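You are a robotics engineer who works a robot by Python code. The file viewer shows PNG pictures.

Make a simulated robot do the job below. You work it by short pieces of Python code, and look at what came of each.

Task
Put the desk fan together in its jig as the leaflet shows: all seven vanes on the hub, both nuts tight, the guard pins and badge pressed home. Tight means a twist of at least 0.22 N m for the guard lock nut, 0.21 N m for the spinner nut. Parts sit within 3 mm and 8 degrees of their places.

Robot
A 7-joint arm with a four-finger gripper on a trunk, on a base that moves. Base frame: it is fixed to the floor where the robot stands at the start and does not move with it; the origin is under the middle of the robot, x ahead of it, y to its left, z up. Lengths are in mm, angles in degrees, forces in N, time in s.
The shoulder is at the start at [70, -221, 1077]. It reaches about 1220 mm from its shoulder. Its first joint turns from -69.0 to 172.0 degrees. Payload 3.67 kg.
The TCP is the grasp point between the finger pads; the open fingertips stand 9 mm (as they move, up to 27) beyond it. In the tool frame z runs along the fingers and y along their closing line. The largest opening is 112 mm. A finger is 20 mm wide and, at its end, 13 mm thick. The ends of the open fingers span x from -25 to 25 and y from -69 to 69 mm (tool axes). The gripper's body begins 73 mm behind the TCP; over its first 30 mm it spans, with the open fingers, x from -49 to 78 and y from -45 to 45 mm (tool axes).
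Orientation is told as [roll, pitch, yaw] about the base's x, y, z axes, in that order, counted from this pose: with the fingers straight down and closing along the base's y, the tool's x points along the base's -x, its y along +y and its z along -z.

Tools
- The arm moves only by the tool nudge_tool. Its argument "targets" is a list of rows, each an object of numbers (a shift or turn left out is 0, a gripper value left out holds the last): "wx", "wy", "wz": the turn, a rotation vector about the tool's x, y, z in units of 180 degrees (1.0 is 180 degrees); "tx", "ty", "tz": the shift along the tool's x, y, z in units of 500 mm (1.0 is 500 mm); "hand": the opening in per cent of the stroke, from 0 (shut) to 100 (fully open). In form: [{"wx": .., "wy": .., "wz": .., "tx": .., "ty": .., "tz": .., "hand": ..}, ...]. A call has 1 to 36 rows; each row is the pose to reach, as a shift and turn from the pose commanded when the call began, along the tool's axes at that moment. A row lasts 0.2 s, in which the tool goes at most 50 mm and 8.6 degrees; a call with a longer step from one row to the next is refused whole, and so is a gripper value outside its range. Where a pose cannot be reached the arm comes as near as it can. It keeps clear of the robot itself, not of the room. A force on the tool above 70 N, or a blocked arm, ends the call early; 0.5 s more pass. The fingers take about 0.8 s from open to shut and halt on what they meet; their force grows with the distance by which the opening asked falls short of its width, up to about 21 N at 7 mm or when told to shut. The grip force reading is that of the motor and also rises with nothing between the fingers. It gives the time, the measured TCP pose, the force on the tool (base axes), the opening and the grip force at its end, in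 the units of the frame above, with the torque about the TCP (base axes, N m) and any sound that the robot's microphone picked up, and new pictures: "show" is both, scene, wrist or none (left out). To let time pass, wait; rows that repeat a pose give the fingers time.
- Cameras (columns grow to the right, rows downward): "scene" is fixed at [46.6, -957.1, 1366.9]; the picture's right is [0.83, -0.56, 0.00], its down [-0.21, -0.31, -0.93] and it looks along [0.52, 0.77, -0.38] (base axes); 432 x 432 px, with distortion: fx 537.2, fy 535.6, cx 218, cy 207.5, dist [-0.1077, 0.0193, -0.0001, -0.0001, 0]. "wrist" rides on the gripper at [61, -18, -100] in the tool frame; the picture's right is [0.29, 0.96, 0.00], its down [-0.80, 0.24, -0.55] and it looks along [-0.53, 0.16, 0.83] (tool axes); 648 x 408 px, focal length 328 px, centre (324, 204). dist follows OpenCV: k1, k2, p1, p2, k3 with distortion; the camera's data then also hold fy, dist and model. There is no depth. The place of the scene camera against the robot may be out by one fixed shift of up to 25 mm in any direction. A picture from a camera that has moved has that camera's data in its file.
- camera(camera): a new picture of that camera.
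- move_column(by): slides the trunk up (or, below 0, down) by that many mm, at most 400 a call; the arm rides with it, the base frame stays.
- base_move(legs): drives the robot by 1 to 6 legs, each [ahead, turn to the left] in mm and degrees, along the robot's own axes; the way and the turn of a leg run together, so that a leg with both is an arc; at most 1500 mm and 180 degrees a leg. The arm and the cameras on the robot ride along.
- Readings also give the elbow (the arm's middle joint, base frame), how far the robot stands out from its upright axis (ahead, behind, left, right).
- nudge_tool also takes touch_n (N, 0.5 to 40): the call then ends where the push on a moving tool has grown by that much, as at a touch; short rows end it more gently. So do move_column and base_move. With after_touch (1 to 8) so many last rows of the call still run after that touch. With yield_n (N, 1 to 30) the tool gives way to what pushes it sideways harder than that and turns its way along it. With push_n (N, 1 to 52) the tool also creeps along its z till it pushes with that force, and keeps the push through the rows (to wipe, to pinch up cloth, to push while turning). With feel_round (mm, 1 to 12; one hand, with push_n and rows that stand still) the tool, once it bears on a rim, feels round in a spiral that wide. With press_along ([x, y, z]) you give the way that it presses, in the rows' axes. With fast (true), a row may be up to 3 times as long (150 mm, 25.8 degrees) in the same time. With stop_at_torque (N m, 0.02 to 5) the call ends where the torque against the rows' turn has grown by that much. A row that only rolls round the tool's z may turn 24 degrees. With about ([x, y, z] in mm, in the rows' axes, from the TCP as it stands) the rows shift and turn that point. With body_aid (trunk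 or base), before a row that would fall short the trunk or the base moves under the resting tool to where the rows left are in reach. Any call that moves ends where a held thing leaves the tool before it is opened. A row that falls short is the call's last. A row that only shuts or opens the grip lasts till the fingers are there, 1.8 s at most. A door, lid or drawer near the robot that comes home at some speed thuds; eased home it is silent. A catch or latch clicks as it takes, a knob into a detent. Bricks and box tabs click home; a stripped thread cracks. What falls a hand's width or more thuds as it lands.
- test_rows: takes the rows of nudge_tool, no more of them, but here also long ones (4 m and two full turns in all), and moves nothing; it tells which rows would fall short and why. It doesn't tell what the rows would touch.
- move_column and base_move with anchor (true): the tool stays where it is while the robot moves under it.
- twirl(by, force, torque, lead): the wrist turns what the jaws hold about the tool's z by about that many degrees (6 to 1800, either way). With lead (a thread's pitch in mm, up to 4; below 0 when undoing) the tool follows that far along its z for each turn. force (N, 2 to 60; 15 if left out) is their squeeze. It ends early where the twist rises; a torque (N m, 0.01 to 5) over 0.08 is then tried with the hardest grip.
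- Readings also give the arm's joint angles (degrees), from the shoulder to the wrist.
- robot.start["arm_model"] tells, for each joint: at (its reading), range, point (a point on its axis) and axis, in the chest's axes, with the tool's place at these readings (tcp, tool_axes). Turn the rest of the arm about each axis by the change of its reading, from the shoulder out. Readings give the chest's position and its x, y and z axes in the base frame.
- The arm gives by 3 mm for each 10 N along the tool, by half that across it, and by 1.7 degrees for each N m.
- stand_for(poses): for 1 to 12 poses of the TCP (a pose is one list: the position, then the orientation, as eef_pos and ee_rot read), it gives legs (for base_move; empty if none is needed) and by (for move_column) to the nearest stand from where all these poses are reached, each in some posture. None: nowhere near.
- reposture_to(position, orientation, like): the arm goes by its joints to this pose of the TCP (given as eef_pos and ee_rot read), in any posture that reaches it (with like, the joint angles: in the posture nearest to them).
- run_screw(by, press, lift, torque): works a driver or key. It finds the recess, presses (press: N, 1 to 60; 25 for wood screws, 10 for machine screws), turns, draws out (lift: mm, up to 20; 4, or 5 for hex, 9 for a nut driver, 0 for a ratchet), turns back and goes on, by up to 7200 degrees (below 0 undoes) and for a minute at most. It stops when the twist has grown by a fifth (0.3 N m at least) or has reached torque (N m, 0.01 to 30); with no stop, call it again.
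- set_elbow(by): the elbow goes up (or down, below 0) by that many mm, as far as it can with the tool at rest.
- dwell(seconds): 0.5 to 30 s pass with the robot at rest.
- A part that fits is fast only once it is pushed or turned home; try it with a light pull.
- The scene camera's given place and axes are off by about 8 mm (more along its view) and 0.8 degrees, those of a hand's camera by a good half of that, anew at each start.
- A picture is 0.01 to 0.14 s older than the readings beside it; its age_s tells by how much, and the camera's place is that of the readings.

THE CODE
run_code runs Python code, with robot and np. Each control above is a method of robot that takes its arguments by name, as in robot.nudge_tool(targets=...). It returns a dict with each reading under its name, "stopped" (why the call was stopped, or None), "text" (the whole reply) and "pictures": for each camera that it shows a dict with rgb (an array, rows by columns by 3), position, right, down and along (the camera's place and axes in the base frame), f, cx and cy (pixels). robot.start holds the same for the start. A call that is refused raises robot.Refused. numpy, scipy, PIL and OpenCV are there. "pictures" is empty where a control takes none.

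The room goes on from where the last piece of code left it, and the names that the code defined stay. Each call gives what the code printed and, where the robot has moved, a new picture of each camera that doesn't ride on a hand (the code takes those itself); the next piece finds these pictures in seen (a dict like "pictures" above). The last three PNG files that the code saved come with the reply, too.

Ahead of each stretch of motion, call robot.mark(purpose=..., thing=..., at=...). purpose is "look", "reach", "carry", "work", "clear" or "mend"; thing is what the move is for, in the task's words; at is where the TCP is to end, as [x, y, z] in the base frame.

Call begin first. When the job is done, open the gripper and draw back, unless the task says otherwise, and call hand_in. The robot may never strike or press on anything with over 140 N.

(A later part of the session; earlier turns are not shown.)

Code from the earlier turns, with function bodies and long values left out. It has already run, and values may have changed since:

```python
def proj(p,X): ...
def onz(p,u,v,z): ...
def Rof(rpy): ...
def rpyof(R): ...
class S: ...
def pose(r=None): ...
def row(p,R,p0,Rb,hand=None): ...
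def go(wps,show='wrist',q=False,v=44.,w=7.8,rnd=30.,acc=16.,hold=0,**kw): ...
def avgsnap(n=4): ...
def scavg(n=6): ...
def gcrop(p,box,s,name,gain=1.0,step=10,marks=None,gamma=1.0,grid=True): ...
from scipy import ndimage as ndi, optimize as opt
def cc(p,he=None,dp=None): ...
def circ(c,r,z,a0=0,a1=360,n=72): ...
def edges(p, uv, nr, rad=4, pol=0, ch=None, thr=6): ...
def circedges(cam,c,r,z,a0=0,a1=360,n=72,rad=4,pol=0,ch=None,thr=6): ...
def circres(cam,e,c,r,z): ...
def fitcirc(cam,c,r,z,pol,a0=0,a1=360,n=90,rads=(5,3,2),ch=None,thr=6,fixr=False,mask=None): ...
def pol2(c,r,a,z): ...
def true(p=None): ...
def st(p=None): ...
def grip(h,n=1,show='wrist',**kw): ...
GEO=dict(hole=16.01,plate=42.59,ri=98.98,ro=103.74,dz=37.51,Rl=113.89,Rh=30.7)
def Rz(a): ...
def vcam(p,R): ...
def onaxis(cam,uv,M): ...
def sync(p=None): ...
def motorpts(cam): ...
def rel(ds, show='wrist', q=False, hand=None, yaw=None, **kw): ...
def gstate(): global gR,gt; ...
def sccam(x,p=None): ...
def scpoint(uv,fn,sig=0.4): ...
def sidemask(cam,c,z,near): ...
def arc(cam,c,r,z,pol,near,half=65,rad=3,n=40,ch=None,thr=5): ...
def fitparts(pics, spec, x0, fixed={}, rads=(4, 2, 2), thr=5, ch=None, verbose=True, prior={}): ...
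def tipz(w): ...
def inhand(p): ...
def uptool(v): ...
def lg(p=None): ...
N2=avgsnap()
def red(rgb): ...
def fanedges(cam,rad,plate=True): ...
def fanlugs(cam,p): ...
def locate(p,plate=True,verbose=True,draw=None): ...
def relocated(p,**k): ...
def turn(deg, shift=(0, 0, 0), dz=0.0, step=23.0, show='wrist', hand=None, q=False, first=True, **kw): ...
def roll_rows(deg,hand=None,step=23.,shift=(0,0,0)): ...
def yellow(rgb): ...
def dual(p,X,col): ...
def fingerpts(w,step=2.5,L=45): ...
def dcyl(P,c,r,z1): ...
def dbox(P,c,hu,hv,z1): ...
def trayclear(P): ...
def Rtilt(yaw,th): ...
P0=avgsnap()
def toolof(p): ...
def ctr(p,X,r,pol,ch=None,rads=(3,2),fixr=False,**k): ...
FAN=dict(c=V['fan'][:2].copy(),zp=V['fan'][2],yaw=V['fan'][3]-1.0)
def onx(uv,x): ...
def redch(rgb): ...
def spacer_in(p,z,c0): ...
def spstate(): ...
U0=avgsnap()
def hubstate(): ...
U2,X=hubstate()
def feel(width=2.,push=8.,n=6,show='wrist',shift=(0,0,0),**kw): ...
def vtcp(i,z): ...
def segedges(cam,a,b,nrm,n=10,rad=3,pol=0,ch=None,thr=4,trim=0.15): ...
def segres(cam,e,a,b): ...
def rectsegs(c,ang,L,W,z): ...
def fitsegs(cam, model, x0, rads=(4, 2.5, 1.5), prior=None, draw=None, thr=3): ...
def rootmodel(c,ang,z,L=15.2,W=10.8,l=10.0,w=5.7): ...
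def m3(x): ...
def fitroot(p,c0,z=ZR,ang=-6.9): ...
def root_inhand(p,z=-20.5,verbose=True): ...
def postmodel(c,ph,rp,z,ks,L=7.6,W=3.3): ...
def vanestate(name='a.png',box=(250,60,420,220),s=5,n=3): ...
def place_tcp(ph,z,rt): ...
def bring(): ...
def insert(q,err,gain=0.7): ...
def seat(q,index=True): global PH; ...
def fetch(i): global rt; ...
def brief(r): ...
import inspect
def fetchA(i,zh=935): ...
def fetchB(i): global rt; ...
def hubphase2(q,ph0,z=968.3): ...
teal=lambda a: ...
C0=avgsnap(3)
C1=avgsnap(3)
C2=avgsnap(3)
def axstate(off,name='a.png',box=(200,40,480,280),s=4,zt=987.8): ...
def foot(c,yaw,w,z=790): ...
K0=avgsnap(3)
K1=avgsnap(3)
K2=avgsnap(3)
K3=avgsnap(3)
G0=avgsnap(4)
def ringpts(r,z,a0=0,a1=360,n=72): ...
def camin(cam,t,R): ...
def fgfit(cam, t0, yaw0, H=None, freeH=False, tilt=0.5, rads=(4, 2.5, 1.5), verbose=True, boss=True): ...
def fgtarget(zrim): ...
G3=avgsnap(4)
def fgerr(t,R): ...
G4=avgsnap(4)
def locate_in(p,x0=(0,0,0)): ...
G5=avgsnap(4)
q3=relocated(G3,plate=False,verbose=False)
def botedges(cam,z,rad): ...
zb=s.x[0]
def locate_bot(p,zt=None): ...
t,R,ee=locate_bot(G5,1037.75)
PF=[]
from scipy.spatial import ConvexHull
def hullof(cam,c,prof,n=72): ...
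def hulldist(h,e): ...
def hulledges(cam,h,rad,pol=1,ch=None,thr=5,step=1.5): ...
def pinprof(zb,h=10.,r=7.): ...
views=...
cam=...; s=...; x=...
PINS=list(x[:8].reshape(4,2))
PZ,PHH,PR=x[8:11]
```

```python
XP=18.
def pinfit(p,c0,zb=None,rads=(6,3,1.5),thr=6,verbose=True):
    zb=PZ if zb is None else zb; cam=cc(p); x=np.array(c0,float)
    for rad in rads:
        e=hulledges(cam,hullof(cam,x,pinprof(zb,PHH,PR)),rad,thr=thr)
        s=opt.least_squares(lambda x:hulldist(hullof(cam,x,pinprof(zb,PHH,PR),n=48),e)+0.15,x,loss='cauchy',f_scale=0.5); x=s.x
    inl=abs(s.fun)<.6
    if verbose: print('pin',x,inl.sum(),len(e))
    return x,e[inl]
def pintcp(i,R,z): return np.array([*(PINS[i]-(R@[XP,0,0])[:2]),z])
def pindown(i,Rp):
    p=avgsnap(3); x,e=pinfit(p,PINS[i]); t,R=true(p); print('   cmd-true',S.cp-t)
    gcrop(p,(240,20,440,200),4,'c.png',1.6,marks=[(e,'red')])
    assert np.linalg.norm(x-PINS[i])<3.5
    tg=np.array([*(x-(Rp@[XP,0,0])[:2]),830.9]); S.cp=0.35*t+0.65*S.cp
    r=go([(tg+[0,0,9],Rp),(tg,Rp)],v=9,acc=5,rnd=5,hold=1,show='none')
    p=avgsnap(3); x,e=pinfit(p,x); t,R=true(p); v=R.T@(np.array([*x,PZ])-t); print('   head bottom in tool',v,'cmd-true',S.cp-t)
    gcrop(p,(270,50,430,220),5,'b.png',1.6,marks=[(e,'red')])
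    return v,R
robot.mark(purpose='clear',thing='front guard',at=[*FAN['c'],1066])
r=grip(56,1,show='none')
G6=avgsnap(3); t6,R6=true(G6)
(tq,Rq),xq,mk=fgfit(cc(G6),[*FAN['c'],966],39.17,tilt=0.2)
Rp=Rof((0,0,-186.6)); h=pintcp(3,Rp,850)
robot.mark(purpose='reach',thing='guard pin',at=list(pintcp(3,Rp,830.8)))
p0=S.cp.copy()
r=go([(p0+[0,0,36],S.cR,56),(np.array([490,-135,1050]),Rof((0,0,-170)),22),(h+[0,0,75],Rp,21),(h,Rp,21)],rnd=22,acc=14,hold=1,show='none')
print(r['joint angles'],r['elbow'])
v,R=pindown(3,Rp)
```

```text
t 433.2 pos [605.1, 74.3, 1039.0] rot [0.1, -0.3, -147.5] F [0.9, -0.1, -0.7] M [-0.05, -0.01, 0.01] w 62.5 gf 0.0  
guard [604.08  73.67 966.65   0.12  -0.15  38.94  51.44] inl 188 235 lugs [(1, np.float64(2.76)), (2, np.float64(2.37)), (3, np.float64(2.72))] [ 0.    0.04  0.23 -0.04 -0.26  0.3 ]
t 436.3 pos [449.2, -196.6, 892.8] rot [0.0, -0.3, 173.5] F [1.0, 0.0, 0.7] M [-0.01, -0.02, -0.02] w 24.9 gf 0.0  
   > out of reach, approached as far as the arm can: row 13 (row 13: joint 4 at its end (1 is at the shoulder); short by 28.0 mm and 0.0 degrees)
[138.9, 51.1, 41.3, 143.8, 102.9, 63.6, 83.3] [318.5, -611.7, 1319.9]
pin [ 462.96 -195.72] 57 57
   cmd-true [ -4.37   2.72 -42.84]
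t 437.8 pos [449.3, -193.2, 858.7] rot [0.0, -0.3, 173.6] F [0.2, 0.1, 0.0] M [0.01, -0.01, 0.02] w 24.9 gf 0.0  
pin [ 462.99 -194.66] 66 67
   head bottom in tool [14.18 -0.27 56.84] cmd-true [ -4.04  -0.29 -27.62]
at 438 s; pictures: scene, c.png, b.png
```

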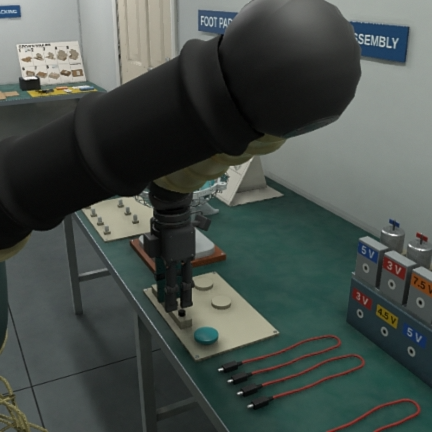

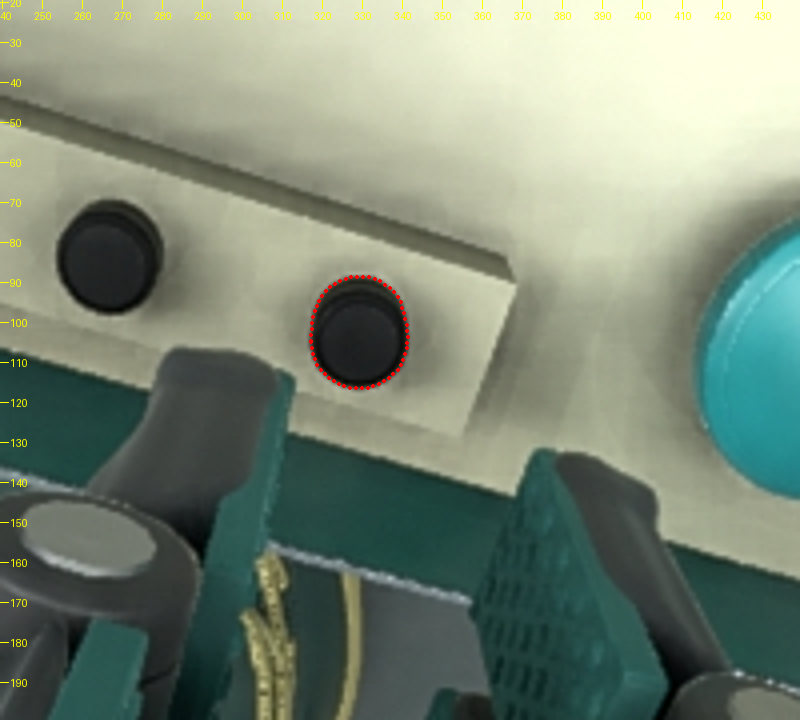

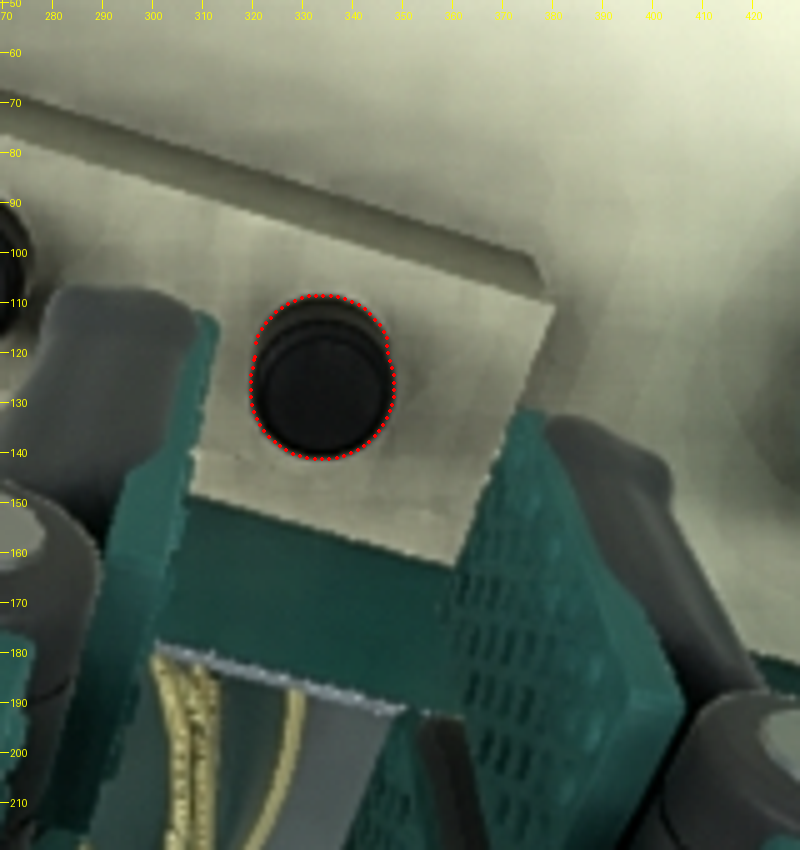

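```python
r=S.r; print(r['joint angles'],r['elbow'],r['chest position'])
S.cp=pose()[0]*0.5+true()[0]*0.5
def test(ps): 
    o=robot.test_rows(targets=[row(p,R,S.cp,S.cR,None) for p,R in ps]); print(o['text'][:600]); return o
test([(pintcp(3,Rp,830.5),Rp)])
print(robot.stand_for(poses=[[*pintcp(3,Rp,z),0,0,173.4] for z in(828,870,930)]+[[*pintcp(2,Rp,828),0,0,173.4],[470,-269,815,0,0,-60]])['text'][:300])
am=robot.start['arm_model']; print(am)
```

```text
[135.4, 49.5, 39.4, 143.9, 97.7, 60.6, 86.1] [339.7, -603.0, 1312.5] [-0.2, 0.0, 1078.7]
would fall short: row 1 (row 1: joint 4 at its end (1 is at the shoulder); short by 28.0 mm and 0.0 degrees; the last pose is in reach with the trunk moved by 50.0 mm; with body_aid the robot looks for a place from which the rows are in reach)
legs: []
by: -100.0
{'at': [131.02, 14.07, 90.32, 115.9, 130.52, 82.46, -80.86], 'range': [[-66.0, 170.0], [-23.0, 147.0], [-147.0, 147.0], [2.0, 144.0], [-164.0, 164.0], [-115.0, 115.0], [-172.0, 172.0]], 'point': [[69.8, -136.0, 0.1], [69.8, -221.3, 0.1], [184.0, -259.2, 99.5], [456.9, -312.1, 337.2], [459.6, -154.3, 340.7], [408.1, 165.2, 297.9], [408.1, 165.2, 242.9]], 'axis': [[0.0, -1.0, 0.0002], [0.6564, -0.0001, -0.7544], [0.7318, -0.2429, 0.6368], [-0.6574, -0.0053, 0.7535], [-0.1579, 0.9787, -0.131], [-0.9872, -0.1593, -0.0001], [0.0001, 0.0002, -1.0]], 'slides': [False, False, False, False, False, False, False], 'tcp': [408.1, 165.2, 76.4], 'tool_axes': [[-1.0, -0.0004, -0.0001], [-0.0004, 1.0, 0.0002], [0.0001, 0.0002, -1.0]]}
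at 438 s; pictures: scene
```

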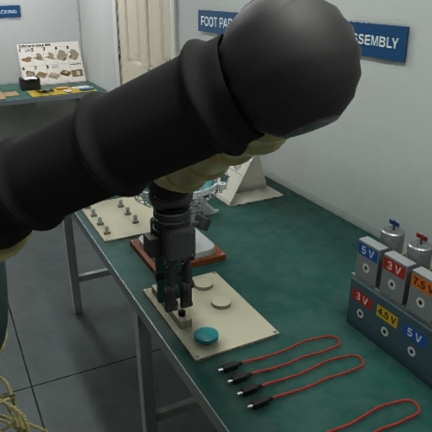

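```python
robot.mark(purpose='reach',thing='guard pin',at=list(pintcp(3,Rp,830.8)))
r=robot.move_column(by=-140,anchor=True); S.r=r; brief(r); print(r['joint angles'],r['elbow'],r['chest position'])
p=avgsnap(3); t,R=true(p); S.cp=t.copy(); S.cR=Rp.copy(); print(t,rpyof(R))
test([(pintcp(3,Rp,830.5),Rp),(pintcp(3,Rp,870),Rp),(pintcp(3,Rp,930),Rp)])
x,e=pinfit(p,PINS[3]); gcrop(p,(240,20,440,200),4,'c.png',1.6,marks=[(e,'red')])
```

```text
t 438.3 pos [449.4, -193.5, 858.5] rot [0.4, -0.5, 173.7] F [0.9, 0.2, 0.7] M [0.03, -0.03, 0.0] w 24.9 gf 0.1  
   > out of reach, approached as far as the arm can: row 1
[135.4, 49.2, 39.4, 143.8, 98.0, 60.8, 86.0] [341.0, -598.1, 1312.6] [-0.2, 0.0, 1078.7]
[ 449.11 -194.01  858.42] [  0.39  -0.47 173.59]
would fall short: row 2 (row 2: joint 4 at its end (1 is at the shoulder); short by 40.0 mm and 0.0 degrees; another posture of the arm reaches the last pose; with body_aid the robot looks for a place from which the rows are in reach)
pin [ 462.97 -195.05] 64 67
at 438 s; pictures: scene, c.png
```

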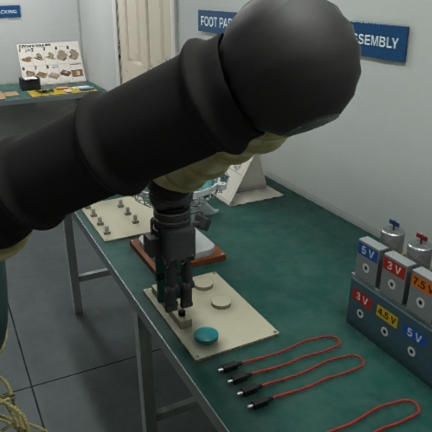

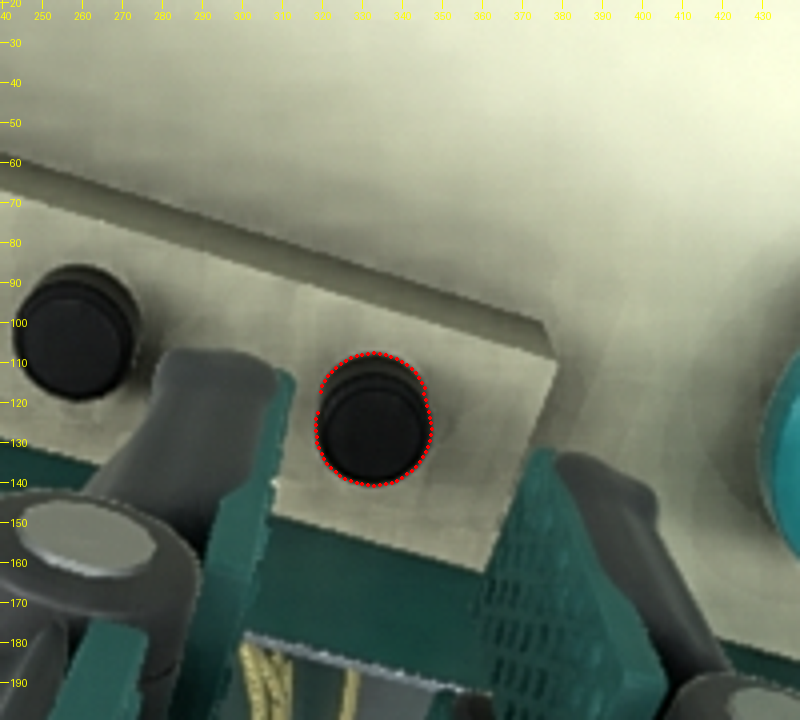

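```python
r=robot.base_move(legs=[[-55,0]],anchor=True); S.r=r; brief(r); print(r['joint angles'],r['elbow'],r['chest position'],r['robot x, y, heading'])
p=avgsnap(3); t,R=true(p); S.cp=t.copy(); S.cR=R.copy(); print(t,rpyof(R))
test([(pintcp(3,Rp,830.5),Rp),(pintcp(3,Rp,870),Rp),(pintcp(3,Rp,930),Rp)])
x,e=pinfit(p,PINS[3]); gcrop(p,(240,20,440,200),4,'c.png',1.6,marks=[(e,'red')])
```

```text
t 439.9 pos [450.8, -193.2, 858.7] rot [0.5, -0.7, 173.6] F [0.9, 0.0, 0.2] M [-0.02, -0.04, 0.01] w 24.9 gf 0.1  
[133.1, 47.5, 40.8, 136.8, 100.6, 61.2, 80.5] [303.0, -589.0, 1307.7] [-54.0, -0.4, 1078.5] [-54.7, 2.0, 0.1]
[ 450.35 -193.2   858.64] [  0.45  -0.57 173.55]
every row is in reach
pin [ 462.94 -195.38] 67 67
at 440 s; pictures: scene, c.png
```

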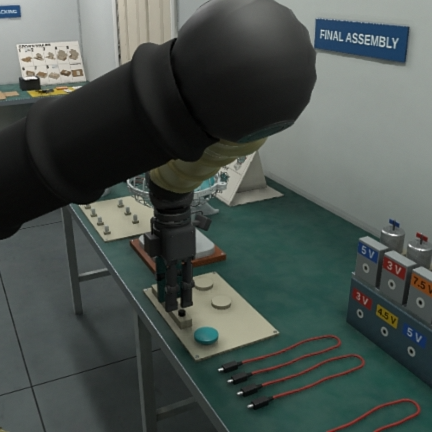

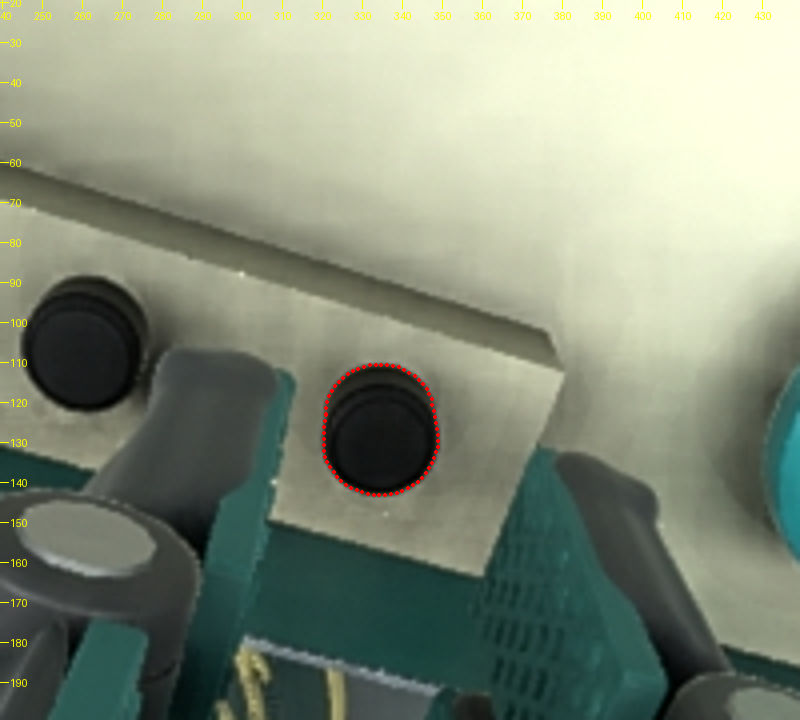

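```python
tg=np.array([*(x-(Rp@[XP,0,0])[:2]),831.0])
r=go([(tg+[0,0,10],Rp),(tg,Rp)],v=9,acc=5,rnd=5,hold=1,show='none',touch_n=8)
p=avgsnap(3); x,e=pinfit(p,x); t,R=true(p); v=R.T@(np.array([*x,PZ])-t); print('   head bottom in tool',v,'cmd-true',S.cp-t,rpyof(R))
gcrop(p,(270,50,430,220),5,'b.png',1.6,marks=[(e,'red')])
```

```text
t 442.1 pos [444.8, -193.5, 831.1] rot [0.2, 0.0, 173.5] F [-0.6, -0.5, -0.1] M [0.0, 0.0, -0.02] w 24.9 gf 0.2  
pin [ 462.95 -195.62] 69 73
   head bottom in tool [18.83 -0.11 29.47] cmd-true [ 0.86  0.21 -0.08] [  0.14   0.07 173.48]
at 442 s; pictures: scene, b.png
```

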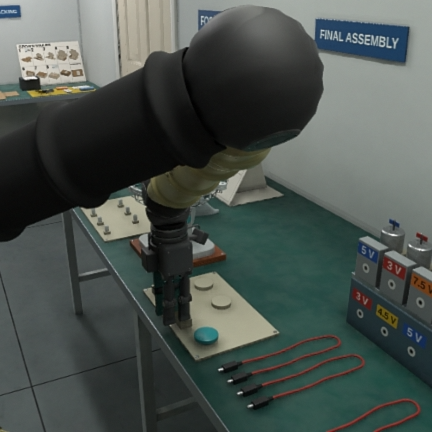

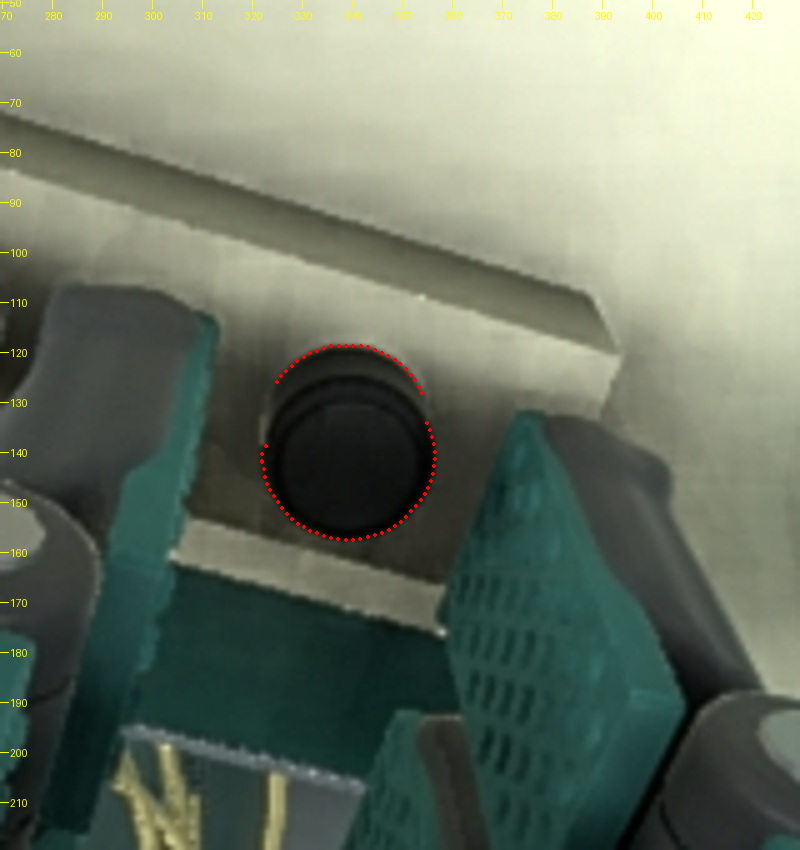

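```python
LUG=lambda k:pol2(FAN['c'],GEO['Rl'],39.17+90*k,966.3)
def pingrab(v,R,k):
    dz=np.clip(29.4-v[2],-1.5,1.5)*0.7 if abs(29.4-v[2])>0.8 else 0.
    d=R@np.array([0.4*(v[0]-XP),0.7*v[1],0]); d[2]=dz
    r=rel([d]*4,hand=[15,9,0,0],show='none'); assert 11<r['gripper_width']<15.5
    p=avgsnap(3); t2,R2=true(p); S.pz=0.5*(v[2]+dz)+0.5*(t2[2]-PZ); print('   depth',S.pz)
    robot.mark(purpose='carry',thing='guard pin',at=[*LUG(k)[:2],995.7])
    r=rel([(0,0,3),(0,0,8),(0,0,15),(0,0,24),(0,0,32)],touch_n=12,show='none'); assert r['stopped'] is None
    return pininhand()
def pininhand(p=None,name='a.png',x0=None):
    p=p or avgsnap(3); x,e=pinfit(inhand(p),(-XP,0) if x0 is None else x0,zb=-S.pz,rads=(4,2,1.5),thr=5,verbose=False)
    S.pin=np.array([-x[0],x[1],S.pz]); print('   pin in tool',S.pin,len(e))
    if name: gcrop(p,(290,80,390,180),8,name,1.6,gamma=0.8,marks=[(e,'red')])
    return p
PI0=pingrab(v,R,1)
ps7=scavg(); gcrop(ps7,(150,280,230,345),12,'b.png',1.4)
```

```text
t 443.7 pos [445.5, -194.5, 831.9] rot [0.1, 0.0, 173.5] F [0.1, -1.0, 0.0] M [-0.03, 0.01, 0.02] w 14.1 gf 20.6  
   depth 29.72705152922206
t 445.5 pos [444.4, -193.8, 862.2] rot [0.0, -0.1, 173.6] F [0.9, -0.2, 0.1] M [0.02, -0.01, 0.01] w 14.1 gf 21.3  
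   pin in tool [17.71  0.11 29.73] 59
at 445 s; pictures: scene, a.png, b.png
```

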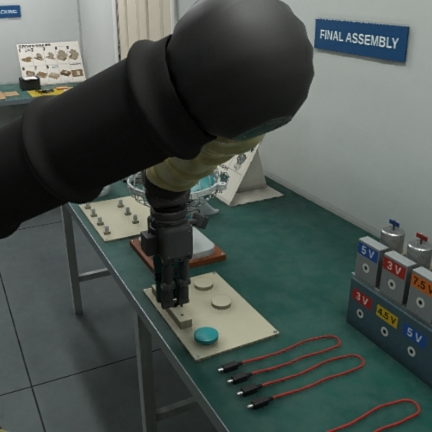

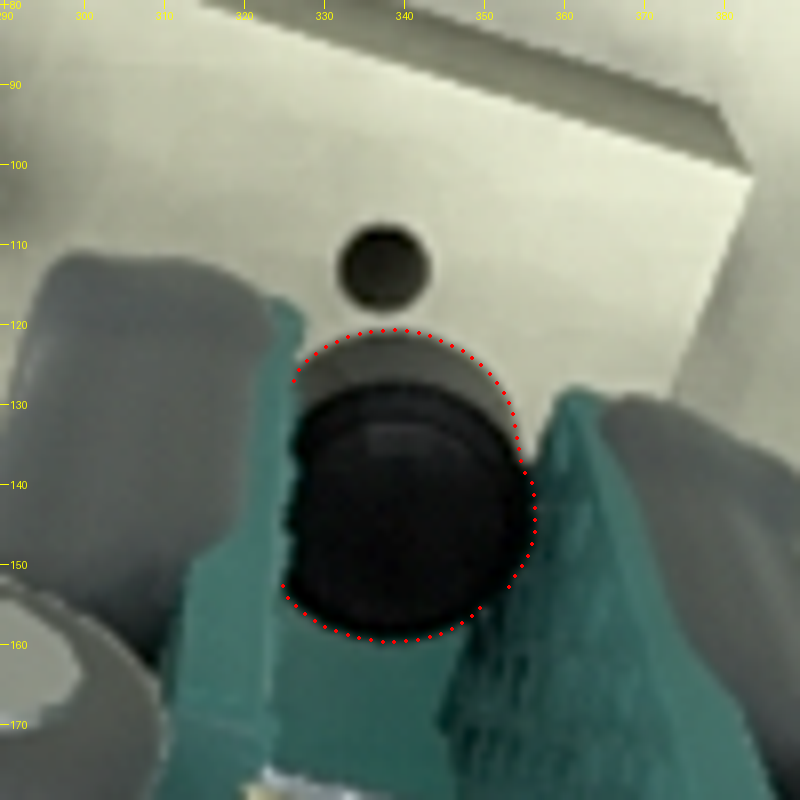

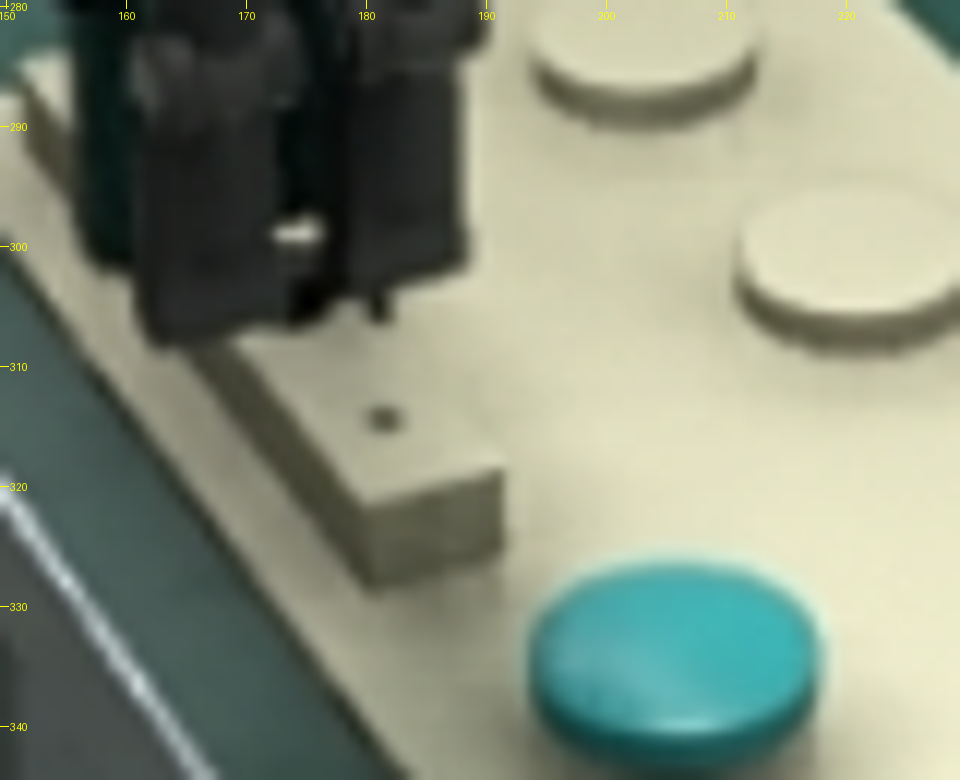

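```python
ZL=966.3
def pinplace(k,yaw,z,hole=None):
    R=Rof((0,0,yaw)); hole=LUG(k)[:2] if hole is None else hole
    return np.array([*(hole-(R@[S.pin[0],S.pin[1],0])[:2]),z]),R
def holefit(p,k,c0=None,z=ZL):
    cam=cc(p); c0=LUG(k)[:2] if c0 is None else c0; g=cam['rgb'][...,0].astype(float)
    uv=proj(cam,[[*c0,z]])[0]; 
    yy,xx=np.mgrid[int(uv[1])-9:int(uv[1])+6,int(uv[0])-9:int(uv[0])+10]
    c,r_,e,rms,n=fitcirc(cam,np.r_[c0,z],2.75,z,1,n=32,rads=(6,3,1.5),ch=g,fixr=True)
    print('   hole',c,'n',len(e),'rms',round(rms,2)); return np.array(c[:2]),e
def pinerr(p,hole):
    t,R=true(p); X=t+R@S.pin; err=X[:2]-hole; print('   gap',round(X[2]-ZL,1),'ERR',err,'cmd-true',S.cp-t,'rpy',rpyof(R)); return X,err
K=1; tg,Rl=pinplace(K,-212,ZL+S.pz+33)
S.cp=0.6*true()[0]+0.4*S.cp; p0=S.cp.copy()
r=go([(p0+[2,8,110],Rp),(np.array([462,-70,1068]),Rof((0,0,-194))),(np.array([tg[0]-6,tg[1]-25,1068]),Rl),(tg,Rl)],rnd=26,acc=12,hold=2,show='none')
print(r['joint angles'],r['elbow'])
PI1=pininhand(name=None); hole,e=holefit(PI1,K); X,err=pinerr(PI1,hole)
gcrop(PI1,(220,20,460,200),6,'a.png',1.1,marks=[(e,'red')])
gcrop(PI1,(0,0,648,408),2,'b.png',1.0)
```

```text
t 449.0 pos [514.8, 170.8, 1030.6] rot [0.1, -0.1, 148.0] F [0.3, 0.2, 0.2] M [0.02, -0.01, -0.02] w 14.1 gf 20.7  
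[137.9, 5.9, 59.8, 106.1, 136.0, 62.3, 106.7] [380.6, -242.8, 1455.3]
   pin in tool [17.8   0.12 29.73] 53
   hole [529.97 162.21] n 32 rms 0.11
   gap 34.6 ERR [-0.37 -0.67] cmd-true [ 1.48 -0.37 -1.66] rpy [  0.14  -0.13 147.94]
at 449 s; pictures: scene, a.png, b.png
```

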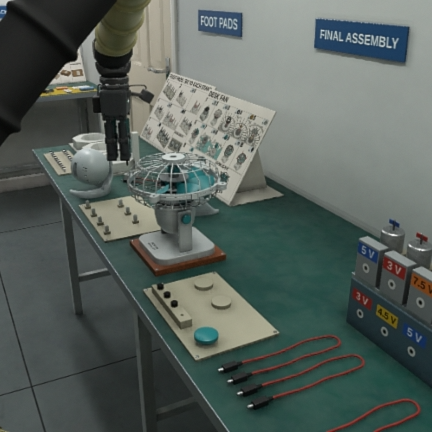

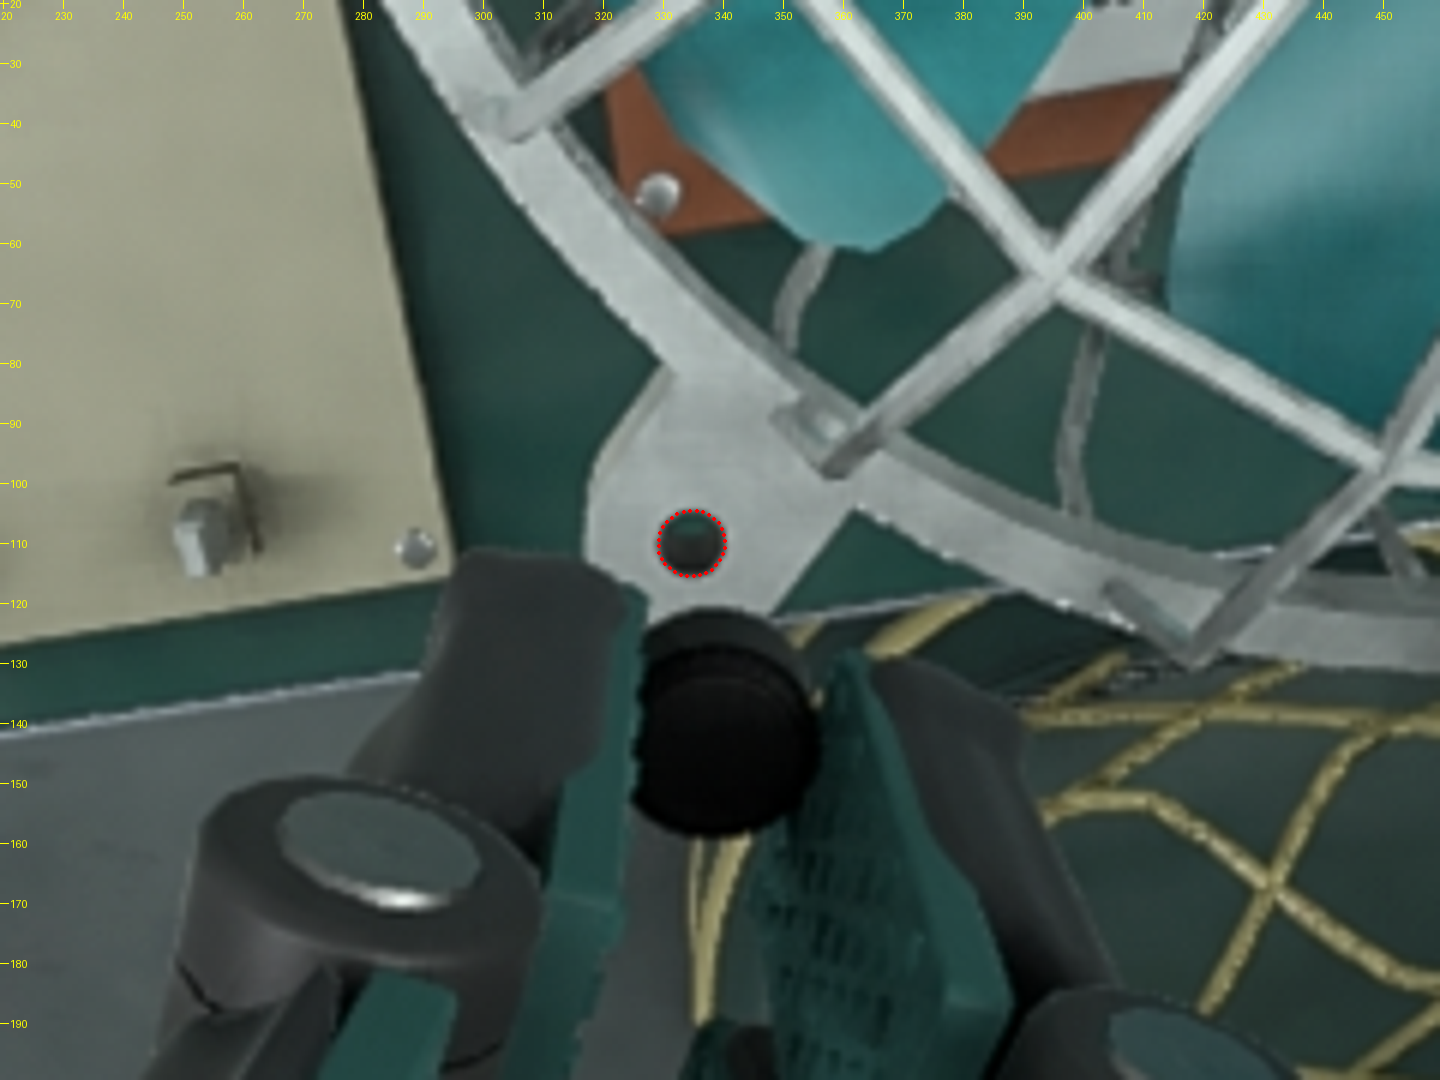

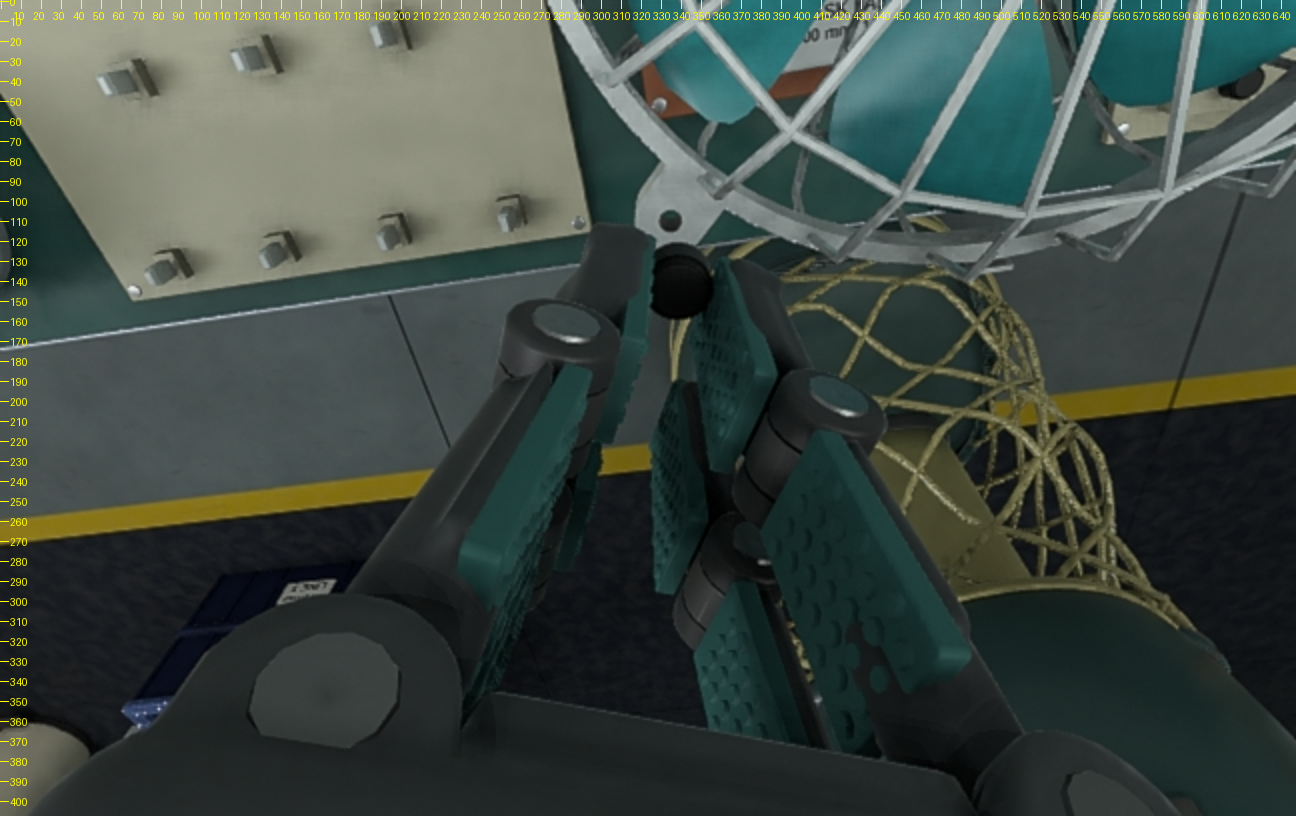

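```python
LW=10.
def lugfit(p,k,h0,rads=(5,2.5,1.5),freew=False,rmax=-1.5):
    cam=cc(p); a=np.radians(39.17+90*k); er=np.array([np.cos(a),np.sin(a)]); et=np.array([-er[1],er[0]]); g=cam['rgb'][...,0].astype(float)
    x=np.r_[h0,LW]
    for rad in rads:
        c=x[:2]-GEO['Rl']*er; A=39.17+90*k; Es=[]
        for r_,pol,a0,a1 in((GEO['ro'],-1,A-24,A-7),(GEO['ro'],-1,A+7,A+24),(GEO['ri'],1,A-24,A+24)):
            e=circedges(cam,c,r_,ZL,a0,a1,int(a1-a0)*2,rad,pol,g,5)
            if len(e)>2: Es.append((e,r_,pol))
        Ls=[]
        for sg in(1,-1):
            P=np.array([[*(x[:2]+er*u+sg*x[2]*et),ZL] for u in np.linspace(-9.3,rmax,20)]); uv=proj(cam,P)
            tn=uv[-1]-uv[0]; tn/=np.linalg.norm(tn); nr=np.array([-tn[1],tn[0]]); nr*=np.sign((proj(cam,P[:1]+np.r_[sg*et,0])[0]-uv[0])@nr)
            e,ok=edges(cam,uv,np.tile(nr,(len(uv),1)),rad,-1,g,5)
            if ok.sum()>2: Ls.append((e[ok],sg,np.array([onz(cam,u,v,ZL)[:2] for u,v in e[ok]])))
        f=lambda x:np.concatenate([circres(cam,e,x[:2]-GEO['Rl']*er,r_,ZL)+0.17*pol for e,r_,pol in Es]+[2.2*(sg*((W-x[:2])@et)-x[2]) for e,sg,W in Ls]+[[(x[2]-LW)*(0.1 if freew else 50)]])
        s=opt.least_squares(f,x,loss='cauchy',f_scale=0.4); x=s.x
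    print('   lug',x,'inl',(abs(s.fun)<.5).sum(),len(s.fun),'sides',[(sg,len(e),round(float(np.median(sg*((W-x[:2])@et))),2)) for e,sg,W in Ls])
    return x[:2],[(e,'red') for e,_,_ in Es]+[(e,'blue') for e,_,_ in Ls]
l1,mk=lugfit(PI1,K,hole,rads=(2.5,1.5),freew=True)
gcrop(PI1,(280,50,420,170),8,'b.png',1.1,marks=mk)
print(hole-l1)
```

```text
   lug [530.49 162.67   9.92] inl 134 189 sides [(1, 20, 9.87), (-1, 20, 9.98)]
[-0.52 -0.46]
at 449 s; pictures: b.png
```

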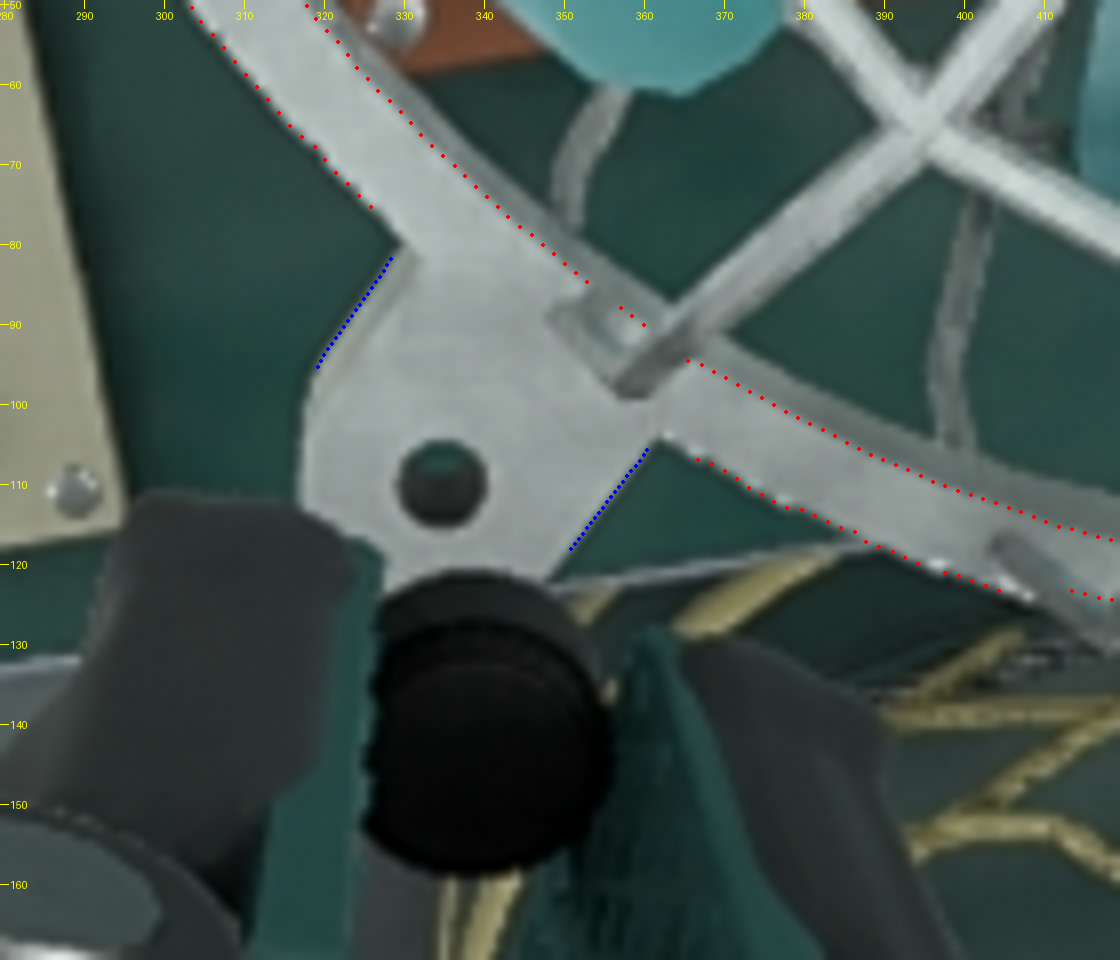

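```python
src=inspect.getsource(lugfit).replace("        for sg in(1,-1):\n","        for sg in(1,-1):\n            if sg*((cam['position'][:2]-x[:2])@et)>LW+1: continue\n")
exec(src); LW=9.29
l1,mk=lugfit(PI1,K,hole,rads=(2.5,1.5)); dl=hole-l1; print(dl)
def pinlow(K,hole,dl,X,err,gap=15.5):
    dx,dy=-0.55*err; dz=ZL+gap-X[2]
    r=rel([(dx*.6,dy*.6,dz*.2),(dx,dy,dz*.5),(dx,dy,dz*.8),(dx,dy,dz*.95),(dx,dy,dz),(dx,dy,dz)],show='none')
    return pinstate(K,hole,dl)
def pinstate(K,hole,dl,name='a.png'):
    p=pininhand(name=None); l,mk=lugfit(p,K,hole-dl,rmax=-4.5); X,err=pinerr(p,l+dl)
    gcrop(p,(280,50,420,180),7,name,1.1,marks=mk+[(proj(cc(p),circ(l+dl,2.75,ZL,n=16)),'yellow')]); return p,l+dl,X,err
PI2,hole,X,err=pinlow(K,hole,dl,X,err)
```

```text
lug [529.98 162.31   9.29] inl 140 171 sides [(1, 20, 9.25)]
[-0.01 -0.11]
t 450.3 pos [516.6, 171.7, 1010.6] rot [0.1, -0.1, 148.0] F [0.0, 0.5, -0.3] M [-0.03, -0.04, -0.04] w 14.1 gf 20.7  
   pin in tool [17.8   0.12 29.73] 55
   lug [530.69 161.5    9.29] inl 118 151 sides [(1, 18, 9.25)]
   gap 14.5 ERR [0.9  1.07] cmd-true [-0.26 -0.93 -0.67] rpy [  0.16  -0.06 147.98]
at 450 s; pictures: scene, a.png
```

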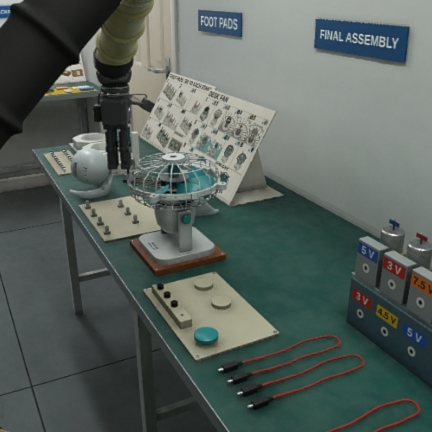

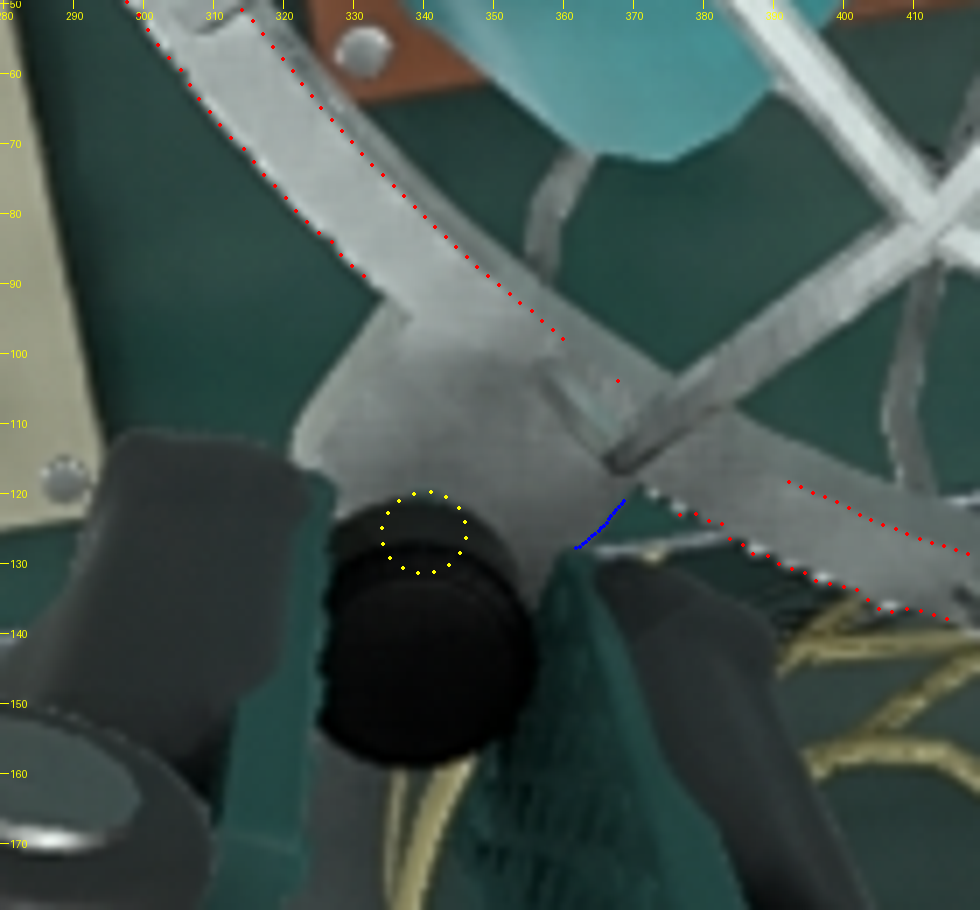

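```python
def pinin(X,err,gain=0.8):
    dx,dy=-gain*err; g=X[2]-ZL
    zs=[-0.3,-1.2,-2.6]+list(-np.arange(4.5,g+3.5,2.0))
    return rel([(dx,dy,z) for z in zs],touch_n=6,show='none')
r=pinin(X,err); print(r['text'][:200])
PI3,hole,X,err=pinstate(K,hole,dl)
```

```text
t 452.6 pos [516.0, 170.4, 1000.1] rot [0.1, -0.1, 148.1] F [-0.8, 0.9, -0.8] M [0.03, 0.01, 0.03] w 14.1 gf 20.9 STOP: stopped in row 9: the force on the tool changed by as much as was asked; the commanded pos
clock: 452.6
eef_pos: [516.0, 170.4, 1000.1]
ee_rot: [0.1, -0.1, 148.1]
ft_force: [-0.8, 0.9, -0.8]
moment: [0.03, 0.01, 0.03]
gripper_width: 14.1
grip_force: 20.9
joint angles: [136.6, 5.1, 58.4, 107
   pin in tool [17.72  0.18 29.73] 54
   lug [530.7  161.7    9.29] inl 96 120 sides []
   gap 4.2 ERR [-0.16 -0.57] cmd-true [ 0.31 -0.16 -0.12] rpy [  0.08  -0.14 148.03]
at 453 s; pictures: scene, a.png
```

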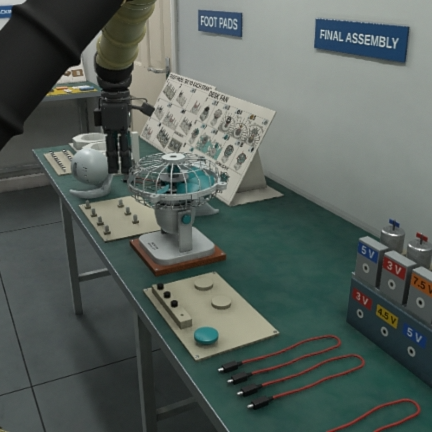

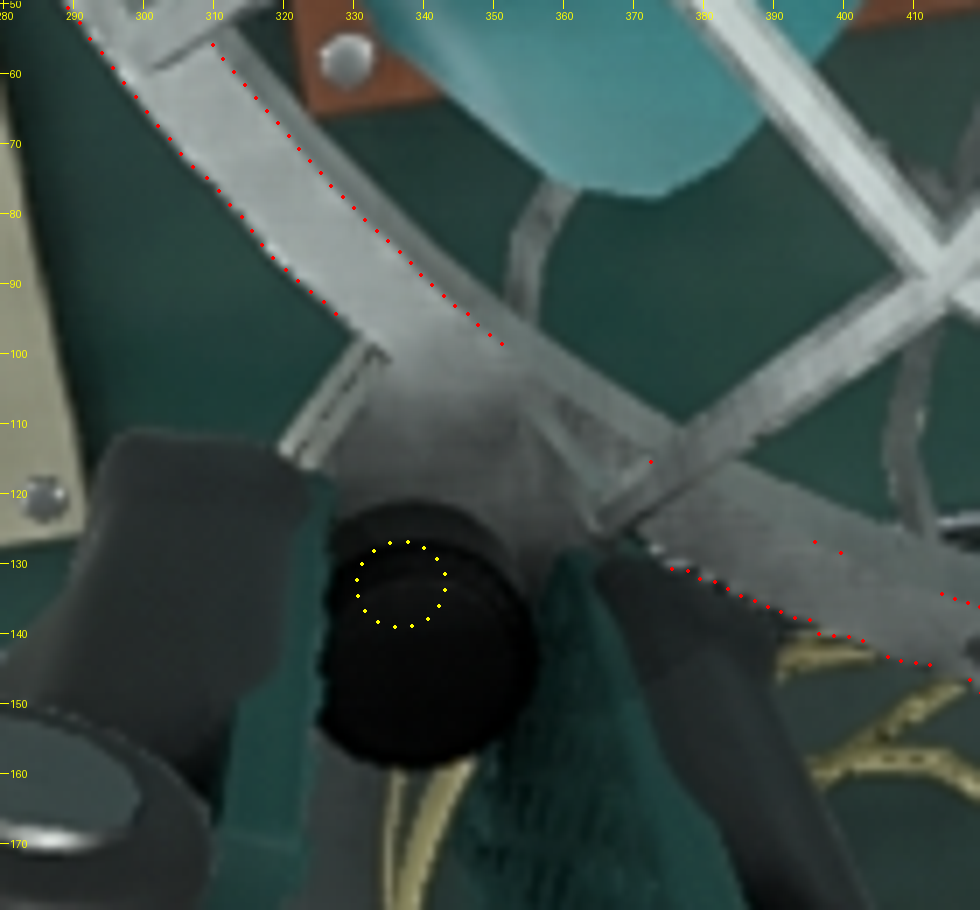

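```python
robot.mark(purpose='work',thing='guard pin',at=[*S.cp[:2],996])
r=rel([(0,0,-z) for z in np.arange(1.5,15.1,1.5)],touch_n=25,show='none'); print(r['text'][:330])
PI4,hole,X,err=pinstate(K,hole,dl)
```

```text
t 454.8 pos [515.5, 171.9, 995.7] rot [-0.1, 0.6, 147.9] F [0.0, -1.5, 18.6] M [-0.24, -0.29, -0.03] w 14.1 gf 20.6  
   > heard: snap
clock: 454.8
eef_pos: [515.5, 171.9, 995.7]
ee_rot: [-0.1, 0.6, 147.9]
ft_force: [0.0, -1.5, 18.6]
moment: [-0.24, -0.29, -0.03]
gripper_width: 14.1
grip_force: 20.6
joint angles: [136.6, 4.5, 57.9, 107.5, 133.6, 58.8, 108.4]
elbow: [386.4, -233.2, 1443.8]
joints allow a turn about the tool's z of: [80.0, -300.0]
trunk travel le
   pin in tool [17.62  0.2  29.73] 56
   lug [530.53 162.03   9.29] inl 87 126 sides []
   gap 0.0 ERR [-0.1  -0.04] cmd-true [  0.68  -1.16 -10.76] rpy [ -0.03   0.62 147.91]
at 455 s; pictures: scene, a.png
```

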